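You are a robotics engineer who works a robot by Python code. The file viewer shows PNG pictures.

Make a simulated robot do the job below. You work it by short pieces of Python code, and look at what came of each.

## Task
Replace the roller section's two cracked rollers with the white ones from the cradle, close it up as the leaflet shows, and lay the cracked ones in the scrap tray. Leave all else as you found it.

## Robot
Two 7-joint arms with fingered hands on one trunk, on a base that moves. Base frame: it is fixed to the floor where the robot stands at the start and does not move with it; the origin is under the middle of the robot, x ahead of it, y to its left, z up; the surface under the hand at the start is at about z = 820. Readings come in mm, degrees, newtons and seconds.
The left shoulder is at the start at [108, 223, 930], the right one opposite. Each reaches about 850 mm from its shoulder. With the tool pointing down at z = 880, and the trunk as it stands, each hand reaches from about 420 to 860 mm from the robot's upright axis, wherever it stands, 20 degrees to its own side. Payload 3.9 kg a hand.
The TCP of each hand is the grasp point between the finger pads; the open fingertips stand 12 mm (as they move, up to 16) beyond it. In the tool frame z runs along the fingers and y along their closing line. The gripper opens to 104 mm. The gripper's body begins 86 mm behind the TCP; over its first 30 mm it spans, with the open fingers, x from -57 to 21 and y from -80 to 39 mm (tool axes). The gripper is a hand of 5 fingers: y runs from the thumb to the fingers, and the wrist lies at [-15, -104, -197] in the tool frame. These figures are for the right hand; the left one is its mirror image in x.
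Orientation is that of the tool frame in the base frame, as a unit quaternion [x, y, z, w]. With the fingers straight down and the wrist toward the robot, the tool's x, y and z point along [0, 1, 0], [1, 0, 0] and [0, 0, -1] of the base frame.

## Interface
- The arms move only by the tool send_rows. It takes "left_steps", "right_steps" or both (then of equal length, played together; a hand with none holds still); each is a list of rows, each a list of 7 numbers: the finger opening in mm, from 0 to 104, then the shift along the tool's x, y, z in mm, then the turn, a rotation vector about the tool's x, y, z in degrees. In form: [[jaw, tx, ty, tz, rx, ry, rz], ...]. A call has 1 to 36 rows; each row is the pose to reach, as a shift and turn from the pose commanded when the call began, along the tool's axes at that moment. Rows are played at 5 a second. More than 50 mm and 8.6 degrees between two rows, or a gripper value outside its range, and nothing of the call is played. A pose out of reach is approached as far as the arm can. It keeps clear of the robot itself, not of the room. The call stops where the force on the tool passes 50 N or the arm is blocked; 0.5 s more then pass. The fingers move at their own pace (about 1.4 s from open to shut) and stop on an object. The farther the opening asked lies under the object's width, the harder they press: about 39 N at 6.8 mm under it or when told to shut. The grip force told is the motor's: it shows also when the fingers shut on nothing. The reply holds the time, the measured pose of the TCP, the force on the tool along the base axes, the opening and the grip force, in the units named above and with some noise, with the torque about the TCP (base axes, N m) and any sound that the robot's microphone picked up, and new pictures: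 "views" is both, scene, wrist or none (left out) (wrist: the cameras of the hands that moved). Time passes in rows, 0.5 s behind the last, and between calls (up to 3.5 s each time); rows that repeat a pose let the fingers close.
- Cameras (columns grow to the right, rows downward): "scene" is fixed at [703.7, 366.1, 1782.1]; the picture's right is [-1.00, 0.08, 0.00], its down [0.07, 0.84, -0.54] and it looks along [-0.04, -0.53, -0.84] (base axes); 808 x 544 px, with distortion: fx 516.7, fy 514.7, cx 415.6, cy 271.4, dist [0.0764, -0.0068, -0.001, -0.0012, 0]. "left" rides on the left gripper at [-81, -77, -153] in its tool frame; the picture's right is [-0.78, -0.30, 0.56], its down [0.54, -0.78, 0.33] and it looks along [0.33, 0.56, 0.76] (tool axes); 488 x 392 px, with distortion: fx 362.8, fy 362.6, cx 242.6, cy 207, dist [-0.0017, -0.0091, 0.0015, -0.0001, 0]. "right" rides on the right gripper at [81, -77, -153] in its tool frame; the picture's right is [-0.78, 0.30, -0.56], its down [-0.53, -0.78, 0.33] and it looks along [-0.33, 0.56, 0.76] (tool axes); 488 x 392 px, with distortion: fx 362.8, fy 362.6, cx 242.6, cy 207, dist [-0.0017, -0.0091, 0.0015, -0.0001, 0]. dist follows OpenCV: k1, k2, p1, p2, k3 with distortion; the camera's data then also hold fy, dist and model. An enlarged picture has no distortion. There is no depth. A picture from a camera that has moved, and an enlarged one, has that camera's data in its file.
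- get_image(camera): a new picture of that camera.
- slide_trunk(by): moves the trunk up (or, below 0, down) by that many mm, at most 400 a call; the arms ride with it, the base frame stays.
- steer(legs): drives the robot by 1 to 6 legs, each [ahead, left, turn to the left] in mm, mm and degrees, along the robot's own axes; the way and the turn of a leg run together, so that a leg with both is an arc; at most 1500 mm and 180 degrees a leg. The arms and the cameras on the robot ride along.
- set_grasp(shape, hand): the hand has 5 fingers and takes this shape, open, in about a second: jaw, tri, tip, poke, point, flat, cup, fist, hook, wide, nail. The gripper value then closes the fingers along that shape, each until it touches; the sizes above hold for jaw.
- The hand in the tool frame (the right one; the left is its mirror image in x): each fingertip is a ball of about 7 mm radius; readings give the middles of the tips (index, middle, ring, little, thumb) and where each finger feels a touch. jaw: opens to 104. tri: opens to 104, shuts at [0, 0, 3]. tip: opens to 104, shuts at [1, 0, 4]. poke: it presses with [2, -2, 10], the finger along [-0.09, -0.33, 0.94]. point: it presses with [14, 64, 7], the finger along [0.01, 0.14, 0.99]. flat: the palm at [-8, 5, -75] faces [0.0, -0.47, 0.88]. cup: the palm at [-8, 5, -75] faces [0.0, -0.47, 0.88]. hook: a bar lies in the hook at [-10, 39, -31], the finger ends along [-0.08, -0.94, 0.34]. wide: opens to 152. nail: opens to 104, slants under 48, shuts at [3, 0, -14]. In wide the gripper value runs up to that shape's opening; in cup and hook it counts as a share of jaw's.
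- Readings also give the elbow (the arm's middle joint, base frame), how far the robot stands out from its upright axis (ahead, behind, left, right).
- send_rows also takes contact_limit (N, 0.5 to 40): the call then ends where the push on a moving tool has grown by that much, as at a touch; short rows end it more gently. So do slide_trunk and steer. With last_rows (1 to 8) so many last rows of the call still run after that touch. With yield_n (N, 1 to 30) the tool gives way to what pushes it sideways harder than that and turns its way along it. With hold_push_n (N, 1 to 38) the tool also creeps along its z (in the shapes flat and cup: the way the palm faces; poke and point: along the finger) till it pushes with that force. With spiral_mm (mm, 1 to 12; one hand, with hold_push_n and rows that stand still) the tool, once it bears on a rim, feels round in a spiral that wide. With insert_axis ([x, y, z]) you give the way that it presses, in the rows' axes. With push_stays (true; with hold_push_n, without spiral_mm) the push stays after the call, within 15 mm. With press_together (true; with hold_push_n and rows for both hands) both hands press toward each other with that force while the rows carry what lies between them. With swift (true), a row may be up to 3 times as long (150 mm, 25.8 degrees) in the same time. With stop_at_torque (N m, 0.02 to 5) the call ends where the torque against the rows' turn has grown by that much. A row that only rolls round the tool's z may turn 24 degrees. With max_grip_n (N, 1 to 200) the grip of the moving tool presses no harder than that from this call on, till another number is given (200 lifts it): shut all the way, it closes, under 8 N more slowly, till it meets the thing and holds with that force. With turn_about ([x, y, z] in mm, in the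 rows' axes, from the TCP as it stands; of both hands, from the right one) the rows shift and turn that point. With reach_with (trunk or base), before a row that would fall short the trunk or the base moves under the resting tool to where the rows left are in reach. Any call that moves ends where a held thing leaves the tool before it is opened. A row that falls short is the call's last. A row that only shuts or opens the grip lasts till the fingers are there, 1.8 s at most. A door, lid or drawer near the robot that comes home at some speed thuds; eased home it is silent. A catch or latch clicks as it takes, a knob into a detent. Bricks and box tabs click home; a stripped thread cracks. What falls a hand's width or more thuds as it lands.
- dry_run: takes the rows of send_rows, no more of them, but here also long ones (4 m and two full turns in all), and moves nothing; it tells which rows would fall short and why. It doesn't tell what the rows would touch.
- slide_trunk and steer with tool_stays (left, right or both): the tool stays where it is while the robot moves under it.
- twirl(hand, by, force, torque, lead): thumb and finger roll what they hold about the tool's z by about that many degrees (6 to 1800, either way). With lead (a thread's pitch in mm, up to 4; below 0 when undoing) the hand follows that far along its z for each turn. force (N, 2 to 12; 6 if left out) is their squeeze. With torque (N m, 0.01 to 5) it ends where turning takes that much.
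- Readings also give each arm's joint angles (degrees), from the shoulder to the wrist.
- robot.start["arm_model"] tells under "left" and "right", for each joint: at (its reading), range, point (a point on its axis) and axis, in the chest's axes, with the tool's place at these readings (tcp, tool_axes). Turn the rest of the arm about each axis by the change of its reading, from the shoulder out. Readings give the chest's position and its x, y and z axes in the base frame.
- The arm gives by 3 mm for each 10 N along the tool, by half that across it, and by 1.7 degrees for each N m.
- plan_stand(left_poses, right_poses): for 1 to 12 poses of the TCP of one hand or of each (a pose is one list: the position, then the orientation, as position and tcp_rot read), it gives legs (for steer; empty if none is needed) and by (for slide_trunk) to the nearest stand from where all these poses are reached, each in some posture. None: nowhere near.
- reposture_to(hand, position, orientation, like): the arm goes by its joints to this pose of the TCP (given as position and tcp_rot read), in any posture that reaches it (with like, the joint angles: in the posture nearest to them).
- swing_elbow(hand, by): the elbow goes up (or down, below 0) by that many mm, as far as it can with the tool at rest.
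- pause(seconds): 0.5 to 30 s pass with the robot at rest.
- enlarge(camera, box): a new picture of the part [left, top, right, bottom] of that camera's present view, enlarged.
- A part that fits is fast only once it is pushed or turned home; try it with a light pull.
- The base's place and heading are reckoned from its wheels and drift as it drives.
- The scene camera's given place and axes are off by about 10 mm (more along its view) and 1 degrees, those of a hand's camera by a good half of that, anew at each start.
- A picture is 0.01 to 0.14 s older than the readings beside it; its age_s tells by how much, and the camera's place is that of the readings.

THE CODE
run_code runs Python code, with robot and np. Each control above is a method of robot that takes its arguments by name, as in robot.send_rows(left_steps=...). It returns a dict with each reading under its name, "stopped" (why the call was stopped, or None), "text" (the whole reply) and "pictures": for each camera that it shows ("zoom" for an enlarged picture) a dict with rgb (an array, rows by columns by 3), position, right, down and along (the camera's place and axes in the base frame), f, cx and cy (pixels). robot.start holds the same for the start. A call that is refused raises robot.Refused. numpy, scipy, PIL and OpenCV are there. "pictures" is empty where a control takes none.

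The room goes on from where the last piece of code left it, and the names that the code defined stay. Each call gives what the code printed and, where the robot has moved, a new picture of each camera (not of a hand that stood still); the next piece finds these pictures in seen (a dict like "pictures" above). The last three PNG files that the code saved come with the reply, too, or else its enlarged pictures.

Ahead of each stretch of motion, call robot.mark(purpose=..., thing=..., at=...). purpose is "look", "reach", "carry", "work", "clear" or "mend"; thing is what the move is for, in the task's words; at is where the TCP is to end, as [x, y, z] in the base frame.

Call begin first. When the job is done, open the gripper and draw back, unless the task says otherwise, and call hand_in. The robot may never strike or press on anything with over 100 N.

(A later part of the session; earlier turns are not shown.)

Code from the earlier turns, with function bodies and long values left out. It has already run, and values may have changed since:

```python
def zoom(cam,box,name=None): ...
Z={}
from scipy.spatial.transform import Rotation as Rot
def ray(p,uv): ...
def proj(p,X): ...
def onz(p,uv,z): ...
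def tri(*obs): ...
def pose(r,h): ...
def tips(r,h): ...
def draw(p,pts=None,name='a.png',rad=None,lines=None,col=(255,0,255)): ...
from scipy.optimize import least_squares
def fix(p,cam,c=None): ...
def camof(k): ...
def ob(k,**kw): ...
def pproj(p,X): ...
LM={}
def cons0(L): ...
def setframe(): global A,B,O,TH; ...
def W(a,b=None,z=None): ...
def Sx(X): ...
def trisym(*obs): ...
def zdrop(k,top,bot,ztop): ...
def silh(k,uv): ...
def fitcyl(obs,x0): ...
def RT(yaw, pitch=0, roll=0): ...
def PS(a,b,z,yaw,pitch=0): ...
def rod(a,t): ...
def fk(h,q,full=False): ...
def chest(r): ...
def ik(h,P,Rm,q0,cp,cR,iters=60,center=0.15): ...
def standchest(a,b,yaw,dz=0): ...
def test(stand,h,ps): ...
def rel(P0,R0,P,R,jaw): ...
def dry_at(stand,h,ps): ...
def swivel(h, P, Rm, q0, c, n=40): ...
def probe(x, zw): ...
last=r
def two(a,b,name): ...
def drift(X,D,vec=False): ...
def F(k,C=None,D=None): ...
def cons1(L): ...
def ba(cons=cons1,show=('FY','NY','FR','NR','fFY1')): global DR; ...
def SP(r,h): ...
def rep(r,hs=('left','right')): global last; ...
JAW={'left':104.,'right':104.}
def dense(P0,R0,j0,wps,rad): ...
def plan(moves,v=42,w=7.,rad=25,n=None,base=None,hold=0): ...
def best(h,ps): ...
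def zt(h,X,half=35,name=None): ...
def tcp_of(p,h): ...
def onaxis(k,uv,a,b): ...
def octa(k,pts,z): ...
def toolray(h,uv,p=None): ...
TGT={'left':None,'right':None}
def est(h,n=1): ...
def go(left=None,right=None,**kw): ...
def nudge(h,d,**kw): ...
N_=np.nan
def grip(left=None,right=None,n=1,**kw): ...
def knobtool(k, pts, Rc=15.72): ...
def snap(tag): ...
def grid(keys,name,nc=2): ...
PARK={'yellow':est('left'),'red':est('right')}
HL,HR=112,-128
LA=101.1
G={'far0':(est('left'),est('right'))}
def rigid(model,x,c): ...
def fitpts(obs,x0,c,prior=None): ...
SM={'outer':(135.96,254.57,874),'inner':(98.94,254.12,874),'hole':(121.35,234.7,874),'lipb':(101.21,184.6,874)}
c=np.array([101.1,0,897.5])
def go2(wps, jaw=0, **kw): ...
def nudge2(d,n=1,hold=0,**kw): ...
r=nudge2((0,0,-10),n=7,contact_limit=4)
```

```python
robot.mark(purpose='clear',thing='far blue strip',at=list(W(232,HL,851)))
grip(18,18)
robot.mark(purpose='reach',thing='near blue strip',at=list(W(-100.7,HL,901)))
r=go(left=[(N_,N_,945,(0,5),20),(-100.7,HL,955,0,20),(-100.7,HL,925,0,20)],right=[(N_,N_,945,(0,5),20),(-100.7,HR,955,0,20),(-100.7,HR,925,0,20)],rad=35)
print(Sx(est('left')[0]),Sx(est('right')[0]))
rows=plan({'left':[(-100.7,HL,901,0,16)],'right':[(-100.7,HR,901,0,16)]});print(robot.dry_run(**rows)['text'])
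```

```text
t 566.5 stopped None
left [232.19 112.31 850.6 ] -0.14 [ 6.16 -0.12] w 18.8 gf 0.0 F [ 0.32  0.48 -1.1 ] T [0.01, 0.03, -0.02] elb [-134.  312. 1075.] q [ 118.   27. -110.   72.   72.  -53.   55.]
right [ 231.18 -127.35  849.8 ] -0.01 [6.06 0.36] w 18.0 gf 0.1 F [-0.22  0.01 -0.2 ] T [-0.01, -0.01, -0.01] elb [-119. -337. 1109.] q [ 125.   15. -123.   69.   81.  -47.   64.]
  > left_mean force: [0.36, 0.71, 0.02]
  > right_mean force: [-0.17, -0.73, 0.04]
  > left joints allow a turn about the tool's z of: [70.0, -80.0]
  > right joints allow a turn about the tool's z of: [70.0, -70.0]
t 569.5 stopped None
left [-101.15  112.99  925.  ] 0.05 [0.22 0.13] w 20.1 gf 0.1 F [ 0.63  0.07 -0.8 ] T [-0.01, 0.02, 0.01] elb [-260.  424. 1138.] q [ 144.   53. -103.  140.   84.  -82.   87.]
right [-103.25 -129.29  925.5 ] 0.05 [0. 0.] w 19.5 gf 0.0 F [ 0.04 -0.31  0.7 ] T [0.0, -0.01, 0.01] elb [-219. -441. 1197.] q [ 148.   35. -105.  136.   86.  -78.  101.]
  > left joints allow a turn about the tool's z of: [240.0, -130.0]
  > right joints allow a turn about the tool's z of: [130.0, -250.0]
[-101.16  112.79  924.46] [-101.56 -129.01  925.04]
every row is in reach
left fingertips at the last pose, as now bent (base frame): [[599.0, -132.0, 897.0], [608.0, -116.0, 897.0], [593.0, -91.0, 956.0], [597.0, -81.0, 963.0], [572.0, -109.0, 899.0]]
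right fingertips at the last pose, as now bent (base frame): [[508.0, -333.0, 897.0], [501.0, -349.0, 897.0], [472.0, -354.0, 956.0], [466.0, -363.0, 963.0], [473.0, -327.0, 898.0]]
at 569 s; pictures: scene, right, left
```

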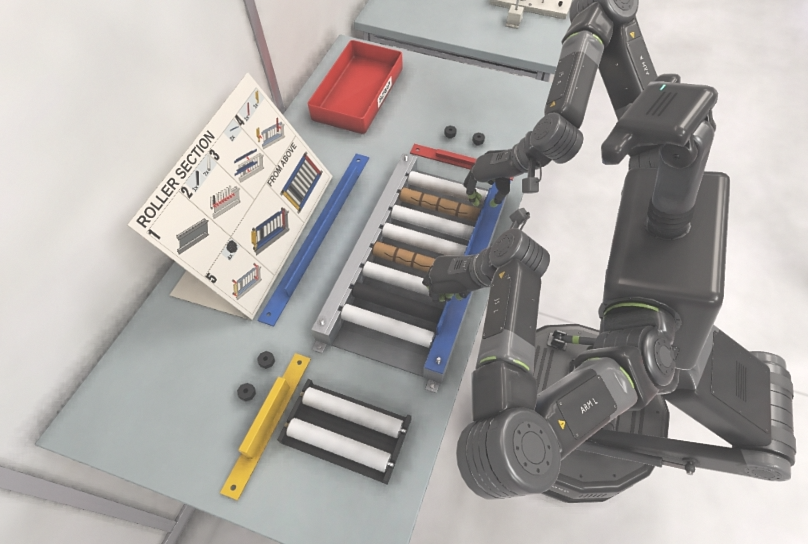

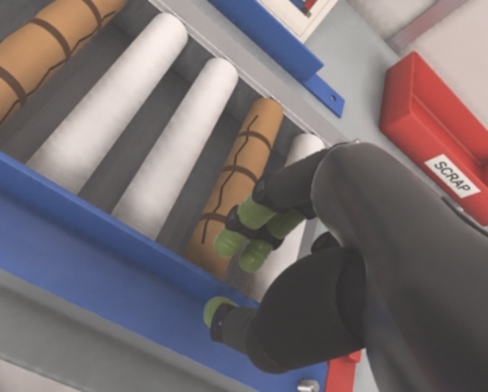

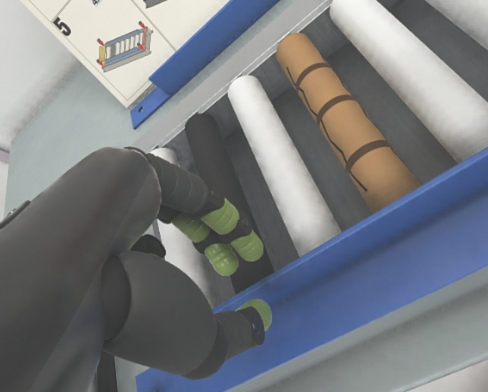

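```python
Z['s_fp_y']=zoom('scene',[245,275,315,335]);Z['s_fp_r']=zoom('scene',[325,145,395,195])
robot.mark(purpose='reach',thing='near blue strip',at=list(W(-100.7,HL,901)))
r=go(left=[(-100.7,HL,901,0,16)],right=[(-100.7,HR,901,0,16)],v=12,hold=1)
r=grip(0,0,max_grip_n=20)
G['near0']=(est('left'),est('right'));print([Sx(g[0]) for g in G['near0']])
snap('ns0');Z['s_ns0y']=zoom('scene',[405,328,475,375])
robot.mark(purpose='carry',thing='near blue strip',at=list(W(-100.7,HL,925)))
r=go2([(None,0,925,None)],v=5,contact_limit=15)
G['near1']=(est('left'),est('right'));print([Sx(g[0]) for g in G['near1']])
snap('ns1');Z['s_ns1y']=zoom('scene',[405,328,475,375])
grid(['s_ns0y','s_ns1y','s_fp_y','s_fp_r'],'a.png');grid(['l_ns0','r_ns0','l_ns1','r_ns1'],'b.png')
```

```text
t 570.9 stopped None
left [-101.54  111.48  902.3 ] 0.05 [0.22 0.13] w 16.6 gf 0.0 F [-0.59 -0.17 -0.9 ] T [0.02, -0.01, 0.0] elb [-258.  424. 1129.] q [ 141.   52. -104.  142.   79.  -81.   90.]
right [ -99.77 -129.41  901.2 ] 0.05 [0. 0.] w 16.6 gf 0.1 F [ 0.18  0.09 -0.4 ] T [0.02, -0.01, -0.01] elb [-205. -434. 1186.] q [ 145.   34. -107.  137.   82.  -77.  104.]
  > left joints allow a turn about the tool's z of: [250.0, -120.0]
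  > right joints allow a turn about the tool's z of: [130.0, -260.0]
t 572.7 stopped None
left [-100.97  111.19  902.4 ] 0.05 [ 0.25 -0.03] w 0.0 gf 20.2 F [ 3.37 -1.29 -0.1 ] T [-0.07, -0.08, -0.02] elb [-255.  423. 1131.] q [ 141.   52. -104.  142.   79.  -81.   90.]
right [ -99.56 -129.87  901.3 ] -0.11 [0.16 0.04] w 0.0 gf 20.1 F [-0.48 -1.55  0.7 ] T [-0.01, -0.02, -0.03] elb [-204. -434. 1186.] q [ 145.   34. -107.  137.   82.  -78.  104.]
  > left_mean force: [1.52, -0.7, 0.05]
  > left_touch: [[-6.7, 1.8, 3.5], [11.2, 2.3, 4.2], -, -, [0.6, -2.9, 1.7]]
  > right_mean force: [-0.27, -0.03, 0.17]
  > right_touch: [[11.3, 0.5, 3.9], [-9.1, 0.7, 2.7], -, -, [1.6, -3.4, 3.3]]
  > left joints allow a turn about the tool's z of: [250.0, -120.0]
  > right joints allow a turn about the tool's z of: [130.0, -260.0]
[array([-100.92,  111.2 ,  901.36]), array([ -99.98, -128.36,  900.9 ])]
t 574.6 stopped None
left [-99.62 111.39 925.5 ] 0.05 [0.22 0.13] w 0.0 gf 20.3 F [ 0.56  0.93 -2.2 ] T [-0.02, -0.01, 0.0] elb [-261.  423. 1139.] q [ 144.   52. -103.  140.   84.  -82.   87.]
right [-100.29 -128.77  924.5 ] -0.11 [0. 0.] w 0.0 gf 20.2 F [-0.55 -0.7  -2.4 ] T [-0.01, -0.02, 0.0] elb [-216. -436. 1196.] q [ 147.   34. -105.  135.   86.  -79.  101.]
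  > left_touch: [[-8.0, 0.3, 4.3], [9.0, 0.9, 3.4], -, -, [-0.2, -2.0, 1.8]]
  > right_touch: [[9.0, 2.3, 3.9], [-10.3, 2.5, 2.2], -, -, [-0.6, -1.6, 2.2]]
  > left joints allow a turn about the tool's z of: [240.0, -130.0]
  > right joints allow a turn about the tool's z of: [130.0, -250.0]
[array([-100.42,  110.83,  925.05]), array([ -99.74, -127.89,  924.29])]
at 575 s; pictures: scene, right, left, a.png, b.png
```

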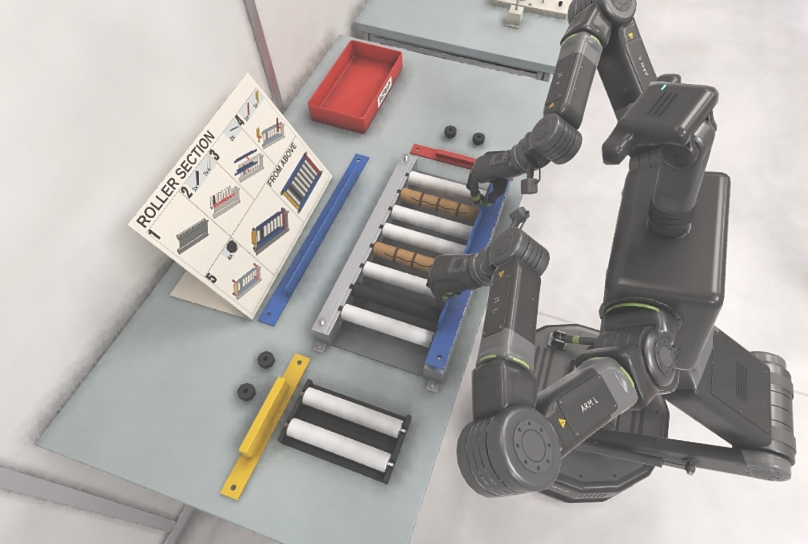

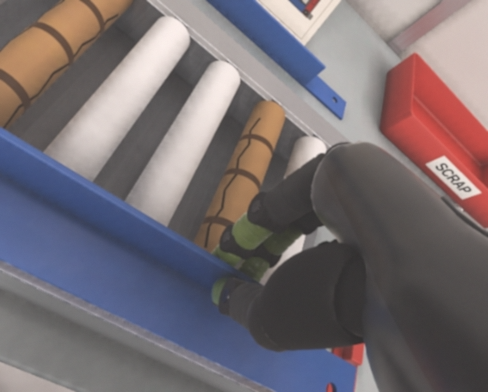

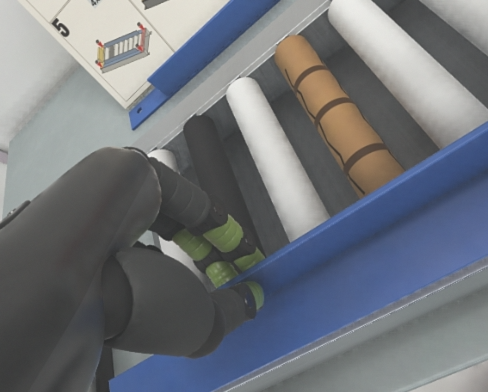

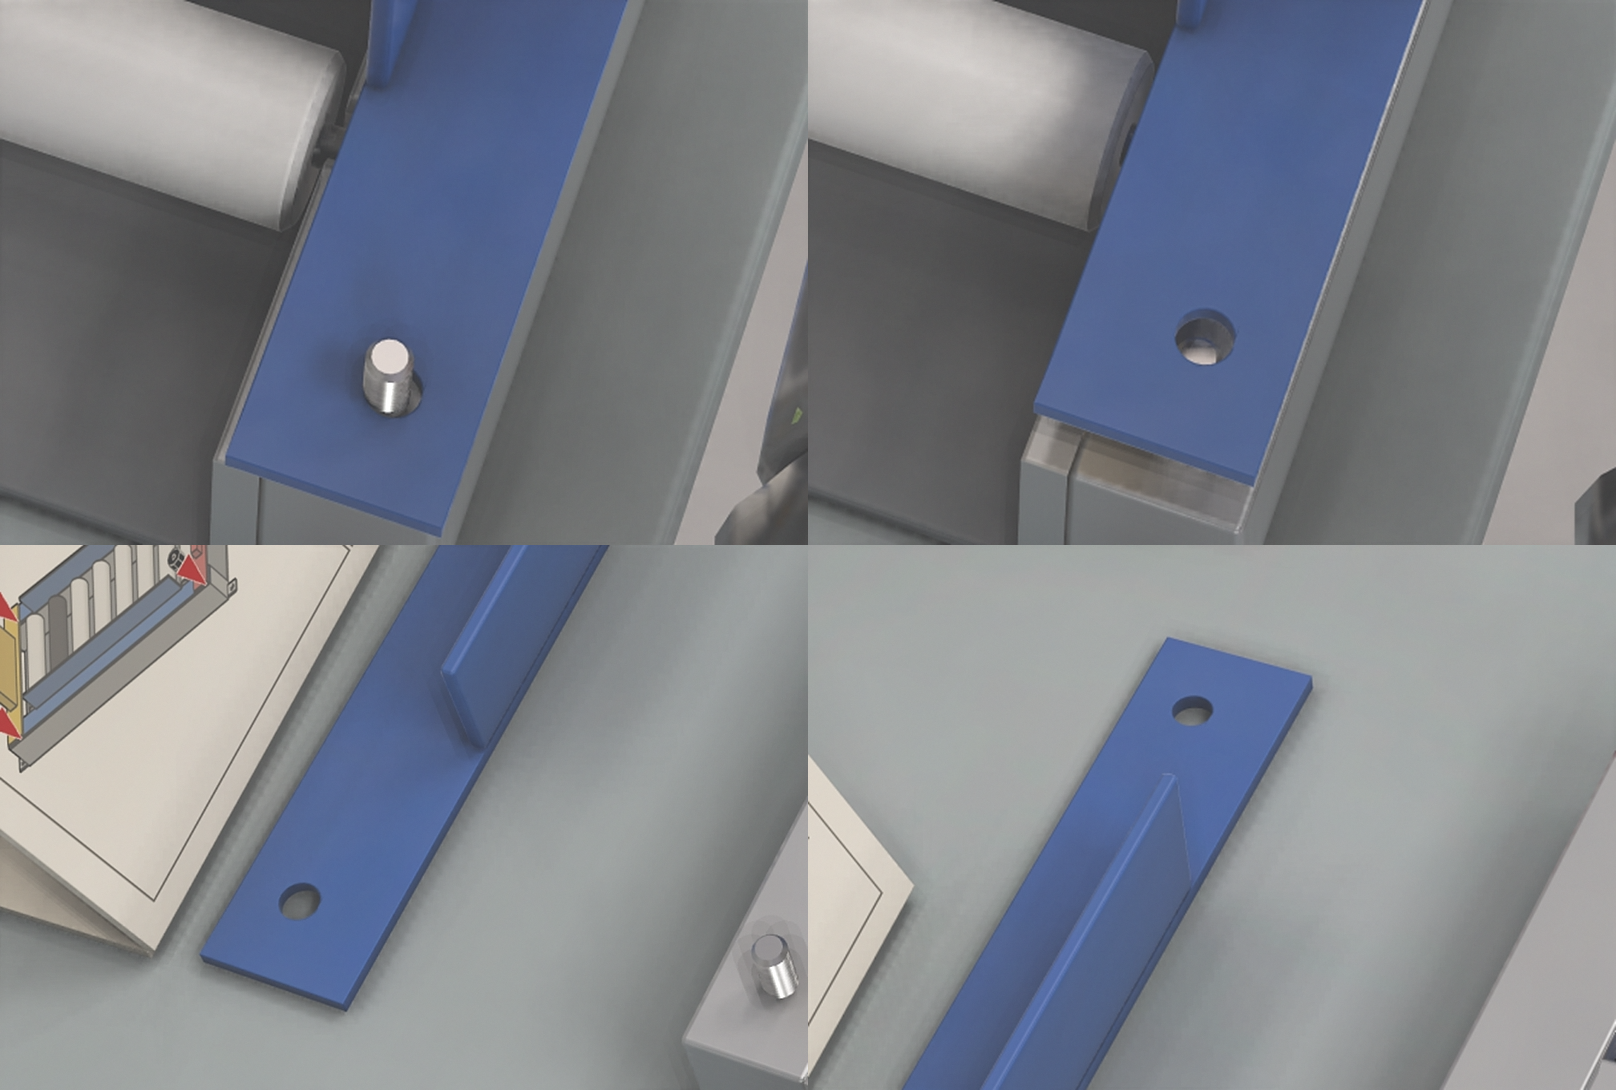

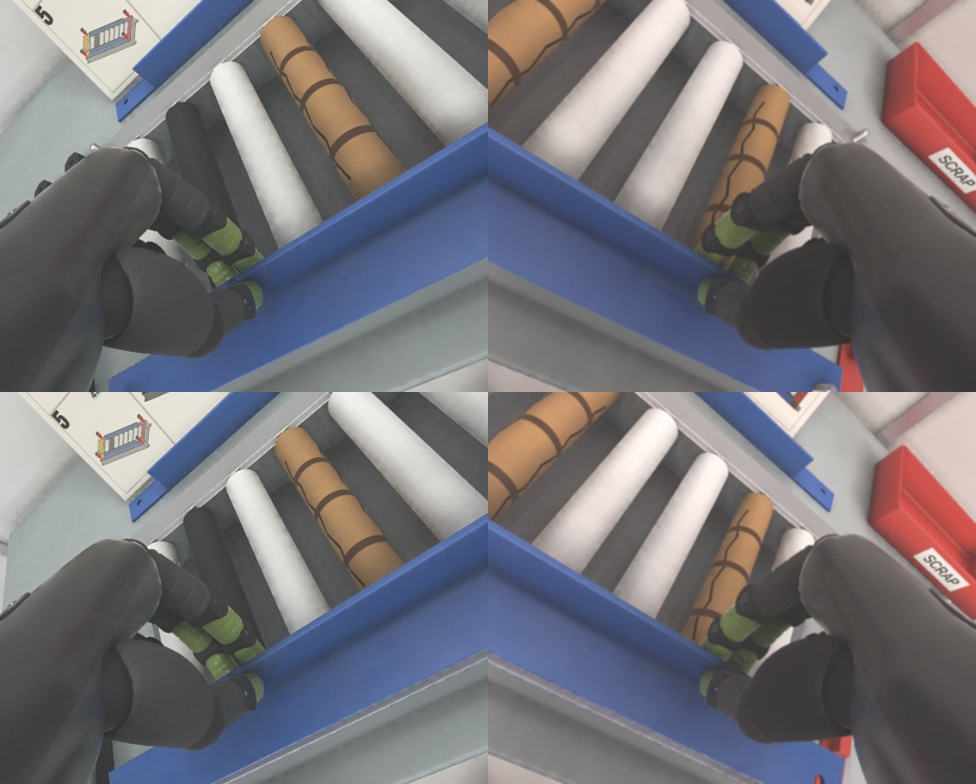

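```python
SMN={'outer':(-135.61,253.83,874),'inner':(-99.05,254.43,874),'hole':(-120.9,234.2,874),'lipb':(-100.9,183.9,874)}
print(fitpts([('s_ns1y',SMN['outer'],(446,477)),('s_ns1y',SMN['inner'],(227,407)),('s_ns1y',SMN['hole'],(398,337)),('s_ns1y',SMN['lipb'],(379,27))],np.array([0,0,23.5,0,0,0.]),np.array([-100.7,0,897.5]),np.array([1,1,1,.3,20,.3])))
print('far strip parked holes',Sx(onz(F('s_fp_y'),(300,357),823.8)),Sx(onz(F('s_fp_r'),(384,166),823.8)))
robot.mark(purpose='carry',thing='near blue strip',at=list(W(190,HL,851)))
r=go2([(-95,0,942,None),(190,0,942,None),(190,0,857,None)],rad=35,v=36)
r=nudge2((0,0,-11),n=7,contact_limit=4)
PARK['near']=(est('left'),est('right'));print([Sx(g[0]) for g in PARK['near']])
```

```text
(array([-0.38,  0.7 , 23.56, -0.21, -0.77,  0.17]), array([0.63, 0.5 , 0.9 , 0.28, 1.31, 0.17]), array([ 0.1 , -0.06,  0.02, -0.33, -0.07,  0.02, -0.05,  0.34, -0.1 ,  0.18,  0.02, -0.18, -0.01,  0.15]))
far strip parked holes [250.7  235.64 823.8 ] [ 250.19 -233.85  823.8 ]
t 577.5 stopped None
left [189.02 111.98 856.8 ] 0.14 [-0.25  0.03] w 0.7 gf 20.2 F [ 0.21 -2.33 -0.5 ] T [0.0, 0.0, -0.03] elb [-148.  327. 1083.] q [ 120.   30. -108.   79.   76.  -60.   55.]
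right [ 191.16 -128.29  858.  ] -0.11 [0.16 0.04] w 0.0 gf 20.1 F [ 0.04  1.56 -1.7 ] T [0.02, 0.01, -0.07] elb [-124. -361. 1102.] q [ 123.   20. -113.   75.   79.  -59.   62.]
  > left_touch: [[-8.2, 1.1, 3.7], [7.5, 1.1, 2.8], -, -, [-0.3, -3.0, 1.8]]
  > right_touch: [[8.4, 2.7, 4.4], [-6.9, 1.8, 2.8], -, -, [-1.7, -1.9, 2.9]]
  > left joints allow a turn about the tool's z of: [80.0, -90.0]
  > right joints allow a turn about the tool's z of: [80.0, -90.0]
t 579.3 stopped stopped in row 6 (left hand): the force on the tool changed by as much as was asked; the commanded pose now lies on the row's line, as far along as the tool got
left [189.58 111.26 850.8 ] 0.14 [-0.25  0.03] w 0.8 gf 19.4 F [ 0.55  0.48 -0.1 ] T [-0.02, -0.02, 0.02] elb [-144.  322. 1081.] q [ 120.   30. -109.   78.   76.  -59.   55.]
right [ 189.09 -128.82  851.1 ] -0.11 [0.16 0.04] w 0.0 gf 19.9 F [-0.57 -1.37 -1.2 ] T [-0.02, 0.01, -0.03] elb [-125. -362. 1100.] q [ 122.   20. -113.   76.   78.  -58.   63.]
  > left_touch: [[-7.5, 0.4, 3.7], [7.7, 0.7, 3.2], -, -, [1.0, -3.2, 3.1]]
  > right_touch: [[9.8, 1.9, 3.9], [-9.0, 1.1, 2.9], -, -, [0.4, -2.1, 3.0]]
  > left joints allow a turn about the tool's z of: [80.0, -90.0]
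  > right joints allow a turn about the tool's z of: [80.0, -90.0]
  > stopped in row 6 (left hand): the force on the tool changed by as much as was asked; the commanded pose now lies on the row's line, as far along as the tool got
[array([189.46, 111.17, 851.05]), array([ 189.86, -128.87,  850.57])]
at 579 s; pictures: scene, right, left
```

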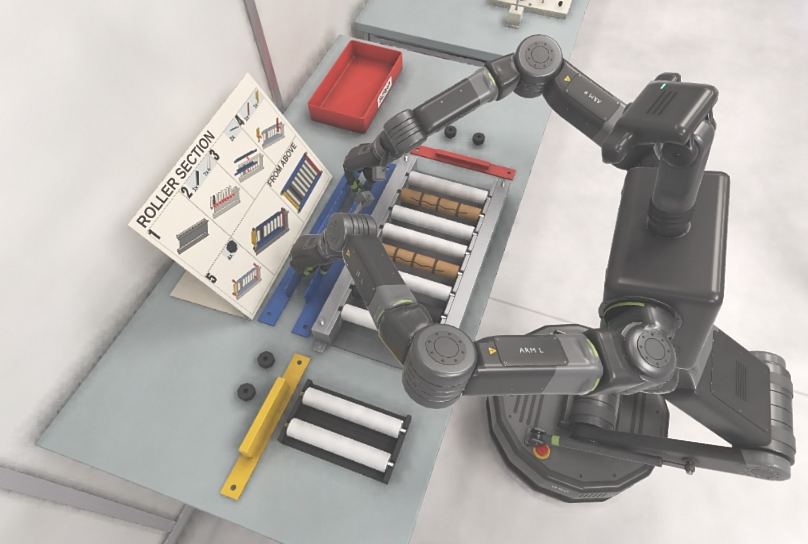

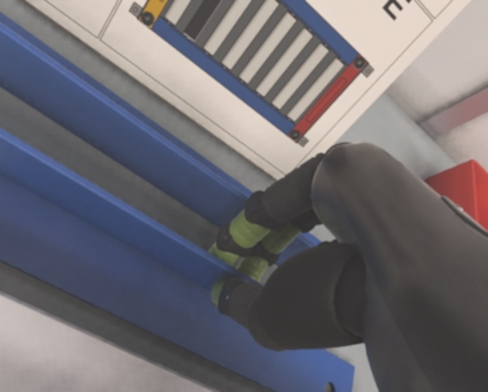

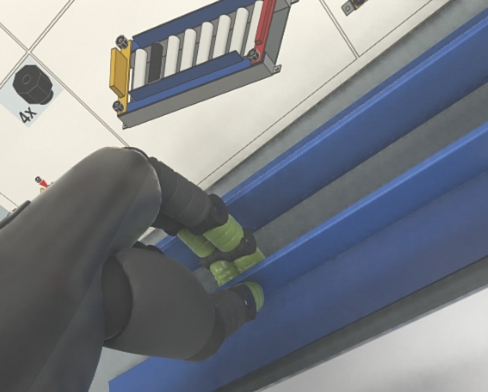

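```python
print('bottom',[Sx(onz(F('s_tray'),uv,820)) for uv in [(160,445),(425,515),(617,195)]])
for z in (872,875,878): print('top',z,[Sx(onz(F('s_tray'),uv,z)) for uv in [(141,362),(420,437),(617,105),(358,48)]])
print([Sx(LM[n]) for n in ('t1','t2','t3','t4')])
print('floor',[Sx(onz(F('s_tray'),uv,823)) for uv in [(376,128),(570,172)]])
print(last['chest position'],last['chest axes'],last['trunk travel left (down, up)'])
def chest_at(dz):
    # dz: slide from the present trunk height
    c1,R1=chest(last);t=-dz/50
    p=Sx(c1)+t*np.array([29,0,-58.]);pitch=t*5.65
    return W(p),Rot.from_rotvec(np.radians(pitch)*B).as_matrix()@R1
for dz in (0,-50,-80):
    c=chest_at(dz)
    for h,ps in [('right',(380,-440,840,-12,15)),('right',(380,-440,840,-12,20)),('right',(338,-440,840,-12,8)),('right',(0,27,868,90)),('right',(0,-137,868,90)),('left',(0,429,843,-90)),('left',(0,-137,868,-90))]:
        o=swivel(h,W(*ps[:3]),RT(*ps[3:]).as_matrix(),[110,30,-60,70,90,-70,0],c,25)
        if not o: print(dz,h,ps,'none');continue
        b=max(o,key=lambda t:t[1]);print(dz,h,ps,'margin',round(b[1]),b[0].round(),'elbow',Sx(b[2]).round(),'range',round(min(t[2][2] for t in o)),round(max(t[2][2] for t in o)))
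```

```text
bottom [array([ 426.65, -327.84,  820.  ]), array([ 272.68, -327.73,  820.  ]), array([ 270.57, -607.39,  820.  ])]
top 872 [array([ 429.52, -330.94,  872.  ]), array([ 271.36, -328.83,  872.  ]), array([ 273.03, -616.57,  872.  ]), array([ 431.12, -614.39,  872.  ])]
top 875 [array([ 427.45, -327.9 ,  875.  ]), array([ 269.81, -325.79,  875.  ]), array([ 271.47, -612.6 ,  875.  ]), array([ 429.04, -610.42,  875.  ])]
top 878 [array([ 425.38, -324.85,  878.  ]), array([ 268.25, -322.75,  878.  ]), array([ 269.91, -608.62,  878.  ]), array([ 426.97, -606.45,  878.  ])]
[array([ 270.11, -419.96,  864.34]), array([ 269.61, -419.83,  835.08]), array([ 269.95, -519.66,  864.31]), array([ 269.96, -520.05,  835.1 ])]
floor [array([ 424.08, -612.25,  823.  ]), array([ 302.09, -613.71,  823.  ])]
[197.1, -106.7, 1012.1] [[0.8819, -0.4082, -0.2356], [0.42, 0.9075, -0.0002], [0.2139, -0.0988, 0.9718]] [-135.0, 257.0]
0 right (380, -440, 840, -12, 15) none
0 right (380, -440, 840, -12, 20) none
0 right (338, -440, 840, -12, 8) none
0 right (0, 27, 868, 90) margin 42 [112.  19. -90.  88. 112. -58. -24.] elbow [-108. -354. 1048.] range 839 1181
0 right (0, -137, 868, 90) margin 45 [109.  44. -87.  99. 117. -66. -38.] elbow [-171. -478. 1030.] range 840 1181
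0 left (0, 429, 843, -90) margin 22 [ 129.   64. -125.   60.  142.  -92. -100.] elbow [-280.  467. 1059.] range 938 1086
0 left (0, -137, 868, -90) margin 38 [112.  15. -90.  85. 112. -58. -24.] elbow [-107.  245. 1050.] range 841 1179
-50 right (380, -440, 840, -12, 15) none
-50 right (380, -440, 840, -12, 20) margin 15 [107.   9.  42.  17. -33. -45. -11.] elbow [ -71. -330.  946.] range 939 988
-50 right (338, -440, 840, -12, 8) margin 20 [109.   8.  43.  22. -36. -61. -12.] elbow [ -71. -325.  954.] range 943 1013
-50 right (0, 27, 868, 90) margin 43 [124.  20. -87.  92. 115. -62. -19.] elbow [ -89. -359. 1022.] range 823 1147
-50 right (0, -137, 868, 90) margin 42 [122.  45. -85. 102. 121. -70. -32.] elbow [-153. -485.  999.] range 821 1150
-50 left (0, 429, 843, -90) margin 17 [ 148.   68. -130.   65.  141.  -97.  -94.] elbow [-282.  475. 1019.] range 922 1038
-50 left (0, -137, 868, -90) margin 39 [127.  16. -92.  89. 120. -58. -20.] elbow [ -92.  250. 1042.] range 821 1146
-80 right (380, -440, 840, -12, 15) none
-80 right (380, -440, 840, -12, 20) margin 30 [107.   7.  29.  32. -20. -56. -12.] elbow [ -53. -318.  891.] range 883 1000
-80 right (338, -440, 840, -12, 8) margin 31 [110.   8.  30.  33. -24. -71. -12.] elbow [ -53. -321.  907.] range 898 1013
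-80 right (0, 27, 868, 90) margin 43 [127.  20. -80.  93. 114. -68. -14.] elbow [ -73. -358.  989.] range 810 1129
-80 right (0, -137, 868, 90) margin 40 [126.  45. -78. 103. 122. -75. -28.] elbow [-137. -484.  965.] range 819 1116
-80 left (0, 429, 843, -90) margin 13 [ 156.   69. -127.   67.  139. -102.  -90.] elbow [-278.  479.  986.] range 916 1014
-80 left (0, -137, 868, -90) margin 39 [131.  16. -85.  90. 118. -64. -16.] elbow [ -77.  251. 1009.] range 814 1129
at 579 s; pictures: none, as the robot has not moved
```

```python
robot.mark(purpose='clear',thing='near blue strip',at=list(W(190,HL,851)))
grip(16,16)
robot.mark(purpose='reach',thing='cracked roller and white roller',at=list(W(0,-137,912)))
r=go(left=[(N_,N_,935,0,18),(0,368,935,-85,44),(0,368,895,-90,46)],right=[(N_,N_,935,0,18),(0,-137,945,85,38),(0,-137,912,90,38)],rad=35)
Z['s_r7f']=zoom('scene',[385,170,445,210]);Z['s_r7n']=zoom('scene',[450,190,510,230])
Z['s_r4f']=zoom('scene',[350,228,410,268]);Z['s_r4n']=zoom('scene',[425,252,485,292])
grid(['s_r7f','s_r7n','s_r4f','s_r4n'],'a.png')
```

```text
t 580.8 stopped None
left [189.17 110.95 850.6 ] 0.14 [-0.25  0.03] w 18.1 gf 0.1 F [-0.13  0.27  0.1 ] T [-0.01, 0.03, 0.01] elb [-144.  322. 1081.] q [ 120.   30. -108.   79.   76.  -59.   55.]
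right [ 190.02 -127.5   849.8 ] 0.05 [0.06 0.1 ] w 14.3 gf 0.1 F [ 0.13 -0.27  0.1 ] T [-0.01, -0.01, -0.02] elb [-125. -362. 1100.] q [ 122.   20. -113.   76.   78.  -58.   63.]
  > left_mean force: [0.22, 0.08, 0.23]
  > right_mean force: [-0.41, -0.55, -0.11]
  > right_touch: [-, [-8.5, 39.2, -8.7], -, -, -]
  > left joints allow a turn about the tool's z of: [80.0, -90.0]
  > right joints allow a turn about the tool's z of: [80.0, -90.0]
t 585.3 stopped None
left [  1.26 368.99 895.8 ] -90.08 [ 0.02 -0.11] w 44.9 gf 0.1 F [-0.23 -0.44 -0.1 ] T [0.04, 0.03, 0.01] elb [-283.  468. 1032.] q [115.  67. -89.  70. 128. -97. -80.]
right [  -0.77 -136.85  914.  ] 89.92 [ 0.02 -0.11] w 35.4 gf 0.2 F [-0.67  0.02  0.4 ] T [0.02, 0.0, 0.01] elb [-174. -476. 1060.] q [115.  43. -87.  96. 121. -69. -37.]
  > left joints allow a turn about the tool's z of: [80.0, -250.0]
  > right joints allow a turn about the tool's z of: [220.0, -130.0]
at 585 s; pictures: scene, right, left, a.png
```

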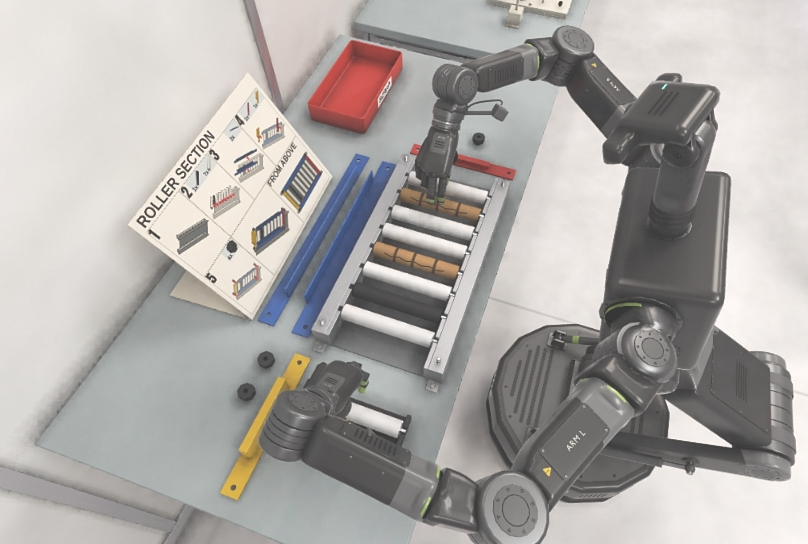

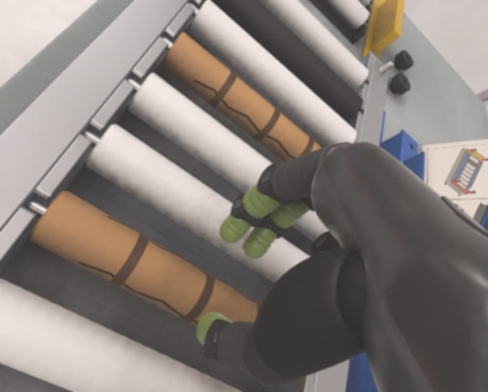

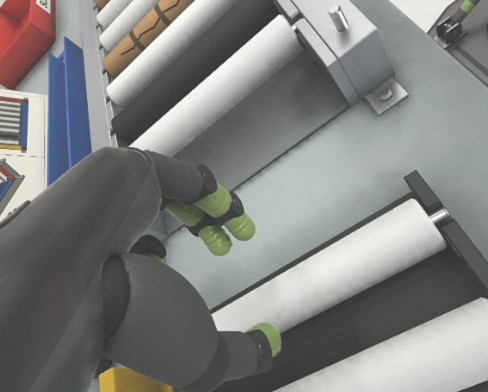

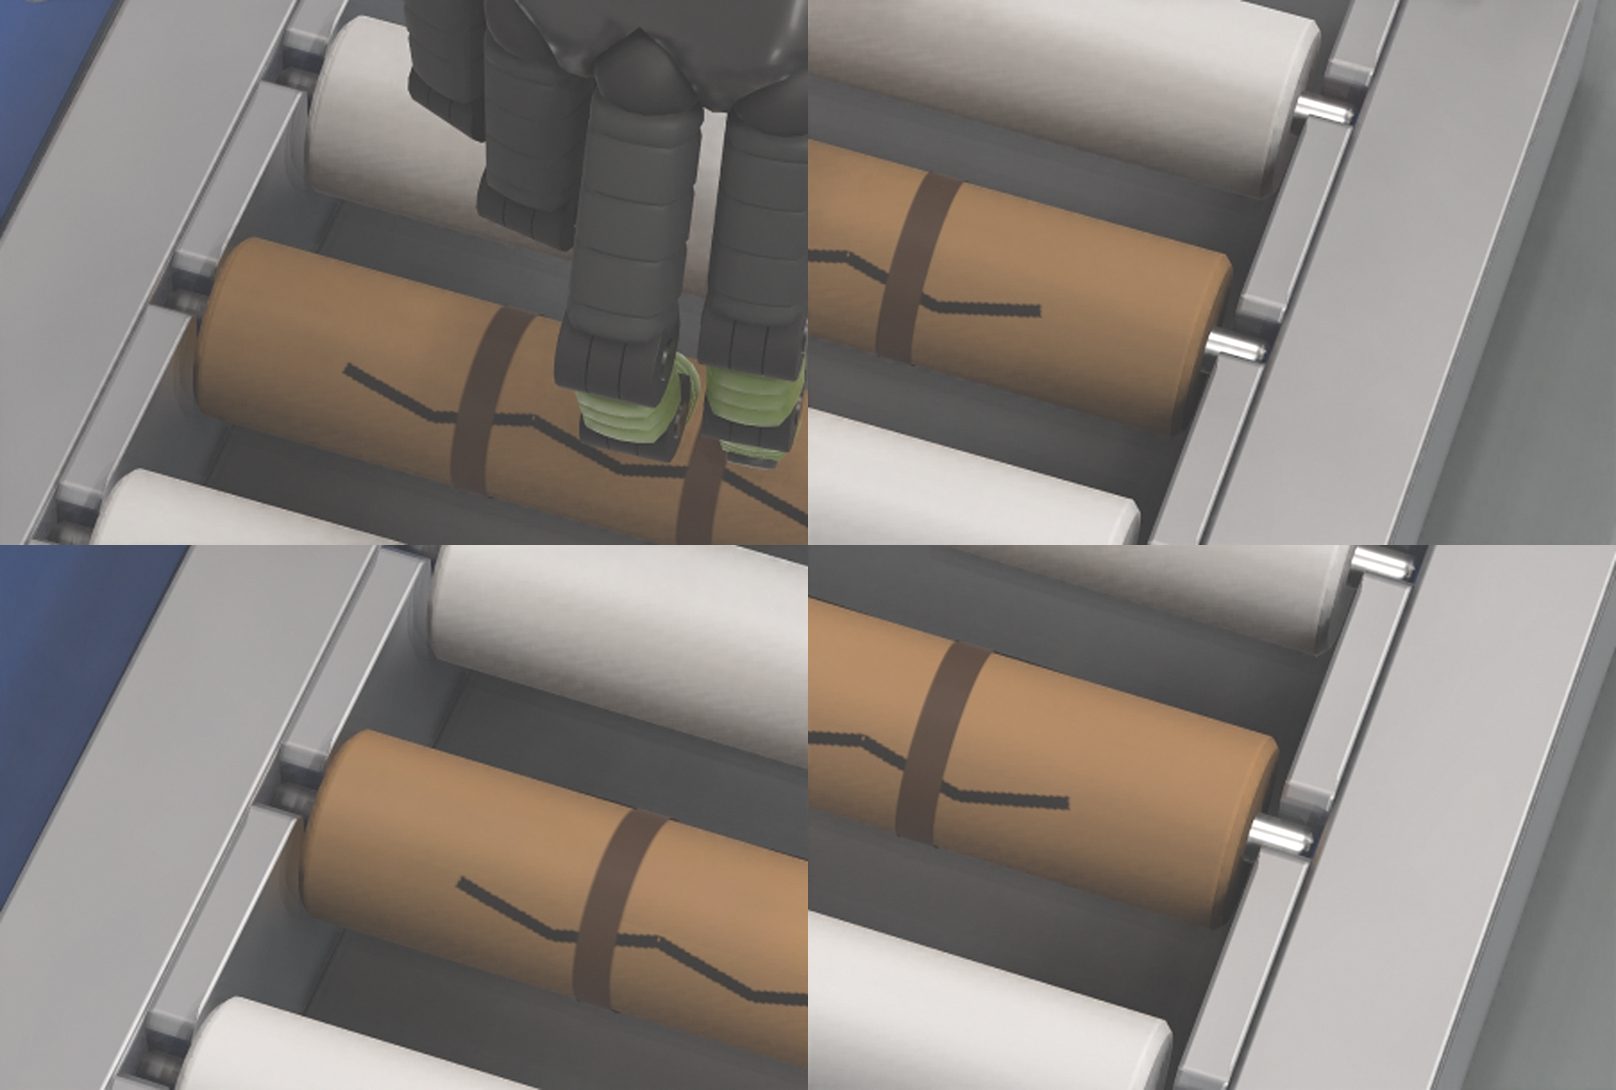

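```python
for k,pts in (('s_r7n',[(437,296),(479,303),(413,356),(455,366)]),('s_r7f',[(174,254),(213,265),(148,305),(191,314)]),('s_r4f',[(283,198),(326,210),(254,259),(299,272)]),('s_r4n',[(478,236),(524,246),(454,304),(499,315)])):
    P=np.array([Sx(onz(F(k),uv,870)) for uv in pts]);print(k,P[:,:2].ravel(),'mid b',P[:,1].mean())
Z['r20']=zoom('right',[0,150,160,300]);Z['l20']=zoom('left',[350,160,488,290]);two('r20','l20','a.png')
print('r7',fitcyl([('s_r7f',(270,241)),('s_r7f',(215,418)),('s_r7n',(400,249)),('s_r7n',(340,427)),('r_mid',(370,56)),('r_mid',(125,203)),('r_mid',(395,103)),('r_mid',(175,260))],[-132,868,15]))
print('c1',fitcyl([('s_cr',(250,75)),('s_cr',(660,223)),('s_cr',(225,152)),('s_cr',(630,302)),('l_cr',(258,200)),('l_cr',(366,200)),('l_cr2',(262,100)),('l_cr2',(381,100))],[369,845,15]))
print('c2',fitcyl([('s_cr',(180,215)),('s_cr',(605,375)),('s_cr',(150,297)),('s_cr',(575,459)),('l_cr',(84,200)),('l_cr',(183,200)),('l_cr2',(71,100)),('l_cr2',(180,100))],[428,845,15]))
print('axle ends c1',Sx(onz(F('s_cr'),(198,100),841)),Sx(onz(F('s_cr'),(686,277),841)),'c2',Sx(onz(F('s_cr'),(127,242),841)),Sx(onz(F('s_cr'),(628,432),841)))
print('axle r7',Sx(onz(F('s_r7n'),(456,350),863.5)),'r4',Sx(onz(F('s_r4n'),(502,298),863.5)))
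print([Sx(LM[n]) for n in ('cFR','cFL','cNR','cNL')])
```

```text
s_r7n [ -98.39 -144.36 -105.43 -145.34  -98.15 -130.68 -105.33 -131.05] mid b -137.85543922938876
s_r7f [ 106.1  -142.98   98.87 -142.97  106.18 -130.67   98.5  -131.32] mid b -136.98653590173433
s_r4f [105.97  20.98  98.54  20.79 105.74  33.68  97.97  33.55] mid b 27.25030313400545
s_r4n [ -97.79   20.54 -105.11   19.84  -98.01   33.79 -105.19   33.31] mid b 26.868459591798846
r7 (array([-137.83,  861.99,   15.72]), array([-0.1 ,  0.5 ,  0.27, -0.33, -0.73,  0.56, -0.78,  0.61]))
c1 (array([368.91, 840.87,  15.84]), array([-0.45,  0.23,  0.06, -0.27,  0.07,  0.03,  0.13,  0.18]))
c2 (array([430.07, 840.66,  15.97]), array([-0.23,  0.17,  0.38, -0.43, -0.09,  0.05,  0.14,  0.01]))
axle ends c1 [105.29 369.68 841.  ] [-105.12  368.53  841.  ] c2 [105.6  430.74 841.  ] [-104.82  430.07  841.  ]
axle r7 [-103.84 -139.56  863.5 ] r4 [-104.     26.14  863.5 ]
[array([104.45, 340.01, 844.76]), array([104.24, 459.67, 844.79]), array([-104.99,  339.62,  844.73]), array([-105.67,  458.84,  844.81])]
at 585 s; pictures: a.png
```

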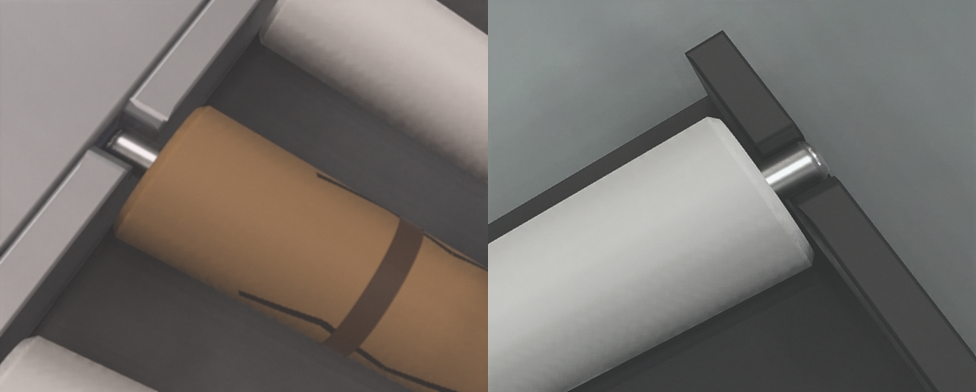

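```python
robot.mark(purpose='reach',thing='cracked roller and white roller',at=list(W(0.3,-137.6,865)))
r=go(left=[(0.1,369.1,843,-89.7,44)],right=[(0.3,-137.6,865,90,38)],v=10,hold=1,contact_limit=8)
if not r['stopped']:
    r=grip(0,0,max_grip_n=18);print(r['left_fingertips'],r['right_fingertips'])
    G['c1']=est('left');print(Sx(G['c1'][0]),Sx(est('right')[0]))
    snap('rg0');Z['l_rg0z']=zoom('left',[400,120,488,200])
    robot.mark(purpose='carry',thing='cracked roller and white roller',at=list(W(0.3,-137.6,890)))
    r=go(left=[(N_,N_,868,None,0)],right=[(N_,N_,890,None,0)],v=6,contact_limit=12)
    snap('rg1');Z['l_rg1z']=zoom('left',[400,120,488,200]);grid(['l_rg0z','l_rg1z'],'a.png')
```

```text
t 589.0 stopped None
left [  0.76 368.65 843.6 ] -90.08 [ 0.02 -0.11] w 43.9 gf 0.0 F [-0.71  0.11  0.4 ] T [0.01, -0.03, -0.02] elb [-288.  471. 1015.] q [108.  68. -89.  73. 127. -92. -84.]
right [   0.98 -140.56  867.4 ] 89.92 [0.09 0.14] w 35.8 gf 0.1 F [-1.15 -5.07  4.5 ] T [0.16, -0.1, 0.02] elb [-173. -481. 1034.] q [110.  44. -88.  98. 118. -65. -38.]
  > right_touch: [-, [-8.1, 45.0, -2.6], -, -, -]
  > left joints allow a turn about the tool's z of: [90.0, -250.0]
  > right joints allow a turn about the tool's z of: [220.0, -140.0]
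t 590.7 stopped None
left [  1.09 369.35 843.3 ] -90.08 [ 0.02 -0.11] w 26.1 gf 17.9 F [ 0.07 -0.85 -0.7 ] T [0.0, 0.03, 0.03] elb [-288.  471. 1015.] q [108.  68. -89.  72. 127. -92. -84.]
right [   2.22 -138.98  864.6 ] 90.03 [ 0.03 -0.11] w 25.8 gf 18.2 F [-0.73 -0.79 -1.6 ] T [0.04, -0.04, 0.01] elb [-171. -479. 1032.] q [110.  44. -88.  98. 118. -65. -38.]
  > left_mean force: [-0.03, 0.06, 0.28]
  > left_touch: [[-7.8, 14.5, 4.5], [8.7, 14.6, 3.6], -, -, [0.0, -16.2, 1.2]]
  > right_mean force: [-1.11, -1.13, 1.54]
  > right_touch: [[9.3, 15.5, 4.5], [-9.0, 15.9, 4.0], -, -, [-0.1, -14.8, 1.9]]
  > left joints allow a turn about the tool's z of: [90.0, -250.0]
  > right joints allow a turn about the tool's z of: [220.0, -140.0]
[[-8.6, 19.3, 3.7], [9.0, 18.8, 4.2], [23.9, -7.4, -61.1], [36.0, -7.4, -68.0], [0.4, -21.3, 3.6]] [[9.2, 20.5, 4.2], [-8.8, 21.2, 3.8], [-25.2, -7.0, -62.2], [-36.3, -7.7, -68.9], [-0.1, -19.7, 3.0]]
[  0.04 368.89 842.75] [   1.18 -137.49  865.  ]
t 592.2 stopped None
left [  1.16 368.28 867.5 ] -90.08 [ 0.02 -0.11] w 26.3 gf 17.9 F [ 1.08  0.06 -0.6 ] T [0.01, -0.03, -0.03] elb [-287.  470. 1023.] q [111.  68. -90.  72. 127. -94. -82.]
right [   2.54 -138.95  889.4 ] 89.92 [-0.09 -0.14] w 25.8 gf 17.8 F [ 0.4   0.08 -1.2 ] T [-0.01, -0.01, -0.01] elb [-174. -478. 1050.] q [113.  43. -88.  97. 120. -67. -38.]
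  > left_touch: [[-7.7, 15.0, 4.3], [9.2, 14.8, 3.8], -, -, [0.1, -16.4, 2.3]]
  > right_touch: [[8.6, 15.6, 3.9], [-9.4, 16.0, 4.0], -, -, [-0.6, -14.7, 2.3]]
  > left joints allow a turn about the tool's z of: [90.0, -250.0]
  > right joints allow a turn about the tool's z of: [220.0, -130.0]
at 592 s; pictures: scene, right, left, a.png
```

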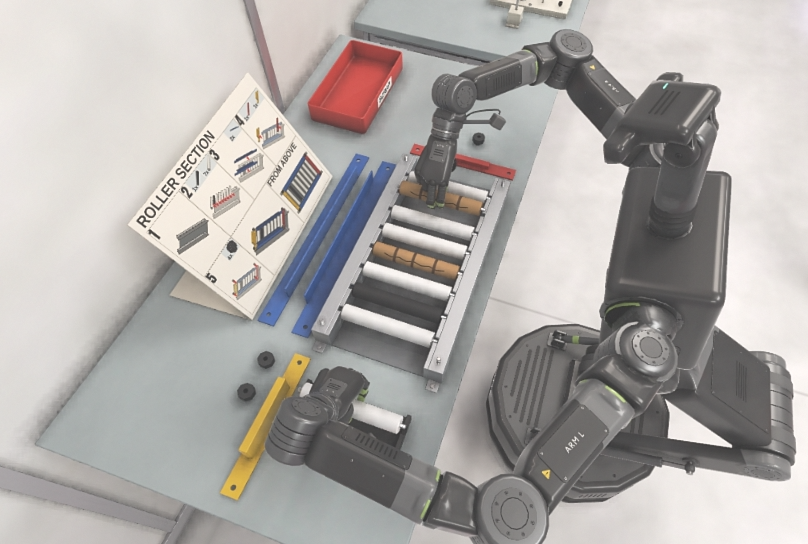

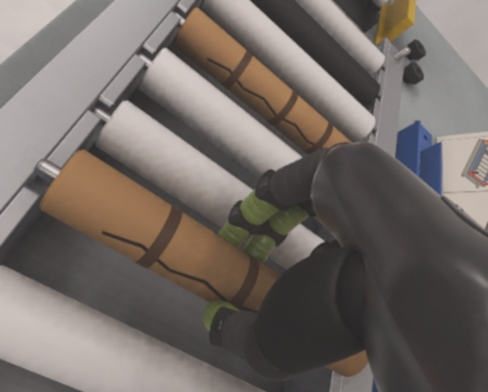

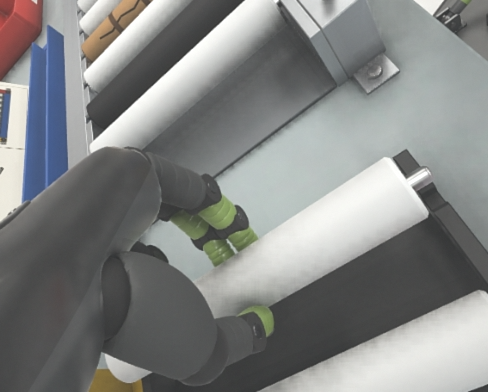

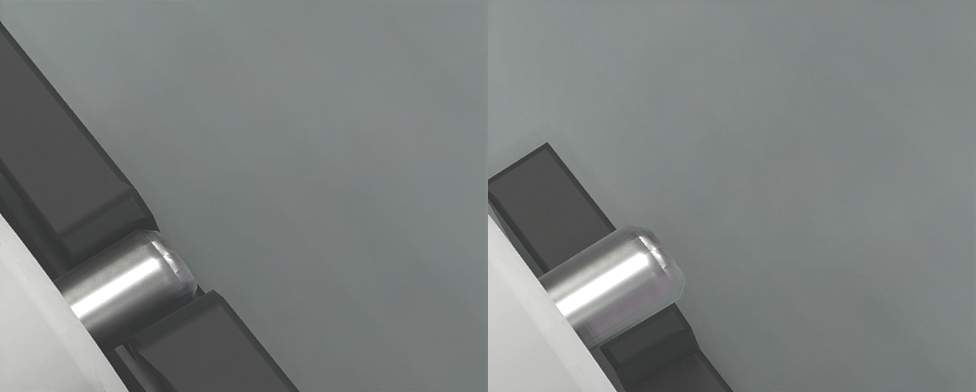

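```python
robot.mark(purpose='carry',thing='cracked roller and white roller',at=list(W(280,-452,930)))
r=go(left=[(N_,N_,940,None,0),(-100,-137.4,940,-90,0)],right=[(N_,N_,940,None,0),(250,-452,935,(0,12),0)],rad=45)
robot.mark(purpose='carry',thing='cracked roller',at=list(W(350,-452,935)))
r=rep(robot.steer(legs=[[100.,0.,0.]]));TGT['left']=TGT['right']=None
print(r['robot x, y, heading'],Sx([*r['robot x, y, heading'][:2],0]))
```

```text
t 597.0 stopped None
left [ -96.46 -137.14  939.1 ] -89.5 [-0.08  0.34] w 25.5 gf 18.2 F [-0.98  0.2  -1.6 ] T [0.03, 0.0, -0.01] elb [-134.  266. 1126.] q [126.  19. -92. 104. 116. -54.  -7.]
right [ 250.31 -451.37  935.9 ] -0.11 [12.1   0.14] w 25.7 gf 18.5 F [ 0.45 -0.01 -1.  ] T [0.0, -0.01, 0.02] elb [-195. -501. 1066.] q [118.  48. -98.  58.  87. -50.  13.]
  > left_touch: [[-9.5, 15.4, 3.9], [9.4, 15.6, 3.7], -, -, [-0.2, -16.2, 1.5]]
  > right_touch: [[8.3, 16.2, 3.7], [-8.5, 15.5, 4.0], -, -, [-1.6, -15.2, 2.4]]
  > left joints allow a turn about the tool's z of: [120.0, -110.0]
  > right joints allow a turn about the tool's z of: [90.0, -40.0]
t 598.9 stopped None
left [   2.58 -137.16  939.2 ] -89.61 [-0.08  0.34] w 25.6 gf 18.2 F [-0.44 -1.64 -0.8 ] T [0.0, 0.01, 0.01] elb [ -36.  267. 1128.] q [126.  19. -92. 104. 116. -54.  -7.]
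right [ 348.97 -452.22  937.  ] -0.2 [12.2   0.07] w 25.7 gf 17.8 F [ 0.14  0.18 -1.3 ] T [-0.03, 0.04, -0.01] elb [ -96. -497. 1068.] q [118.  48. -98.  58.  87. -50.  13.]
  > left_touch: [[-8.9, 14.4, 3.8], [8.7, 14.2, 3.8], -, -, [0.1, -16.2, 2.6]]
  > right_touch: [[7.5, 15.7, 3.9], [-8.8, 16.5, 4.1], -, -, [-1.1, -14.1, 1.9]]
[249.7, -134.5, -25.1] [-400.1   -49.53    0.  ]
at 599 s; pictures: scene, right, left
```

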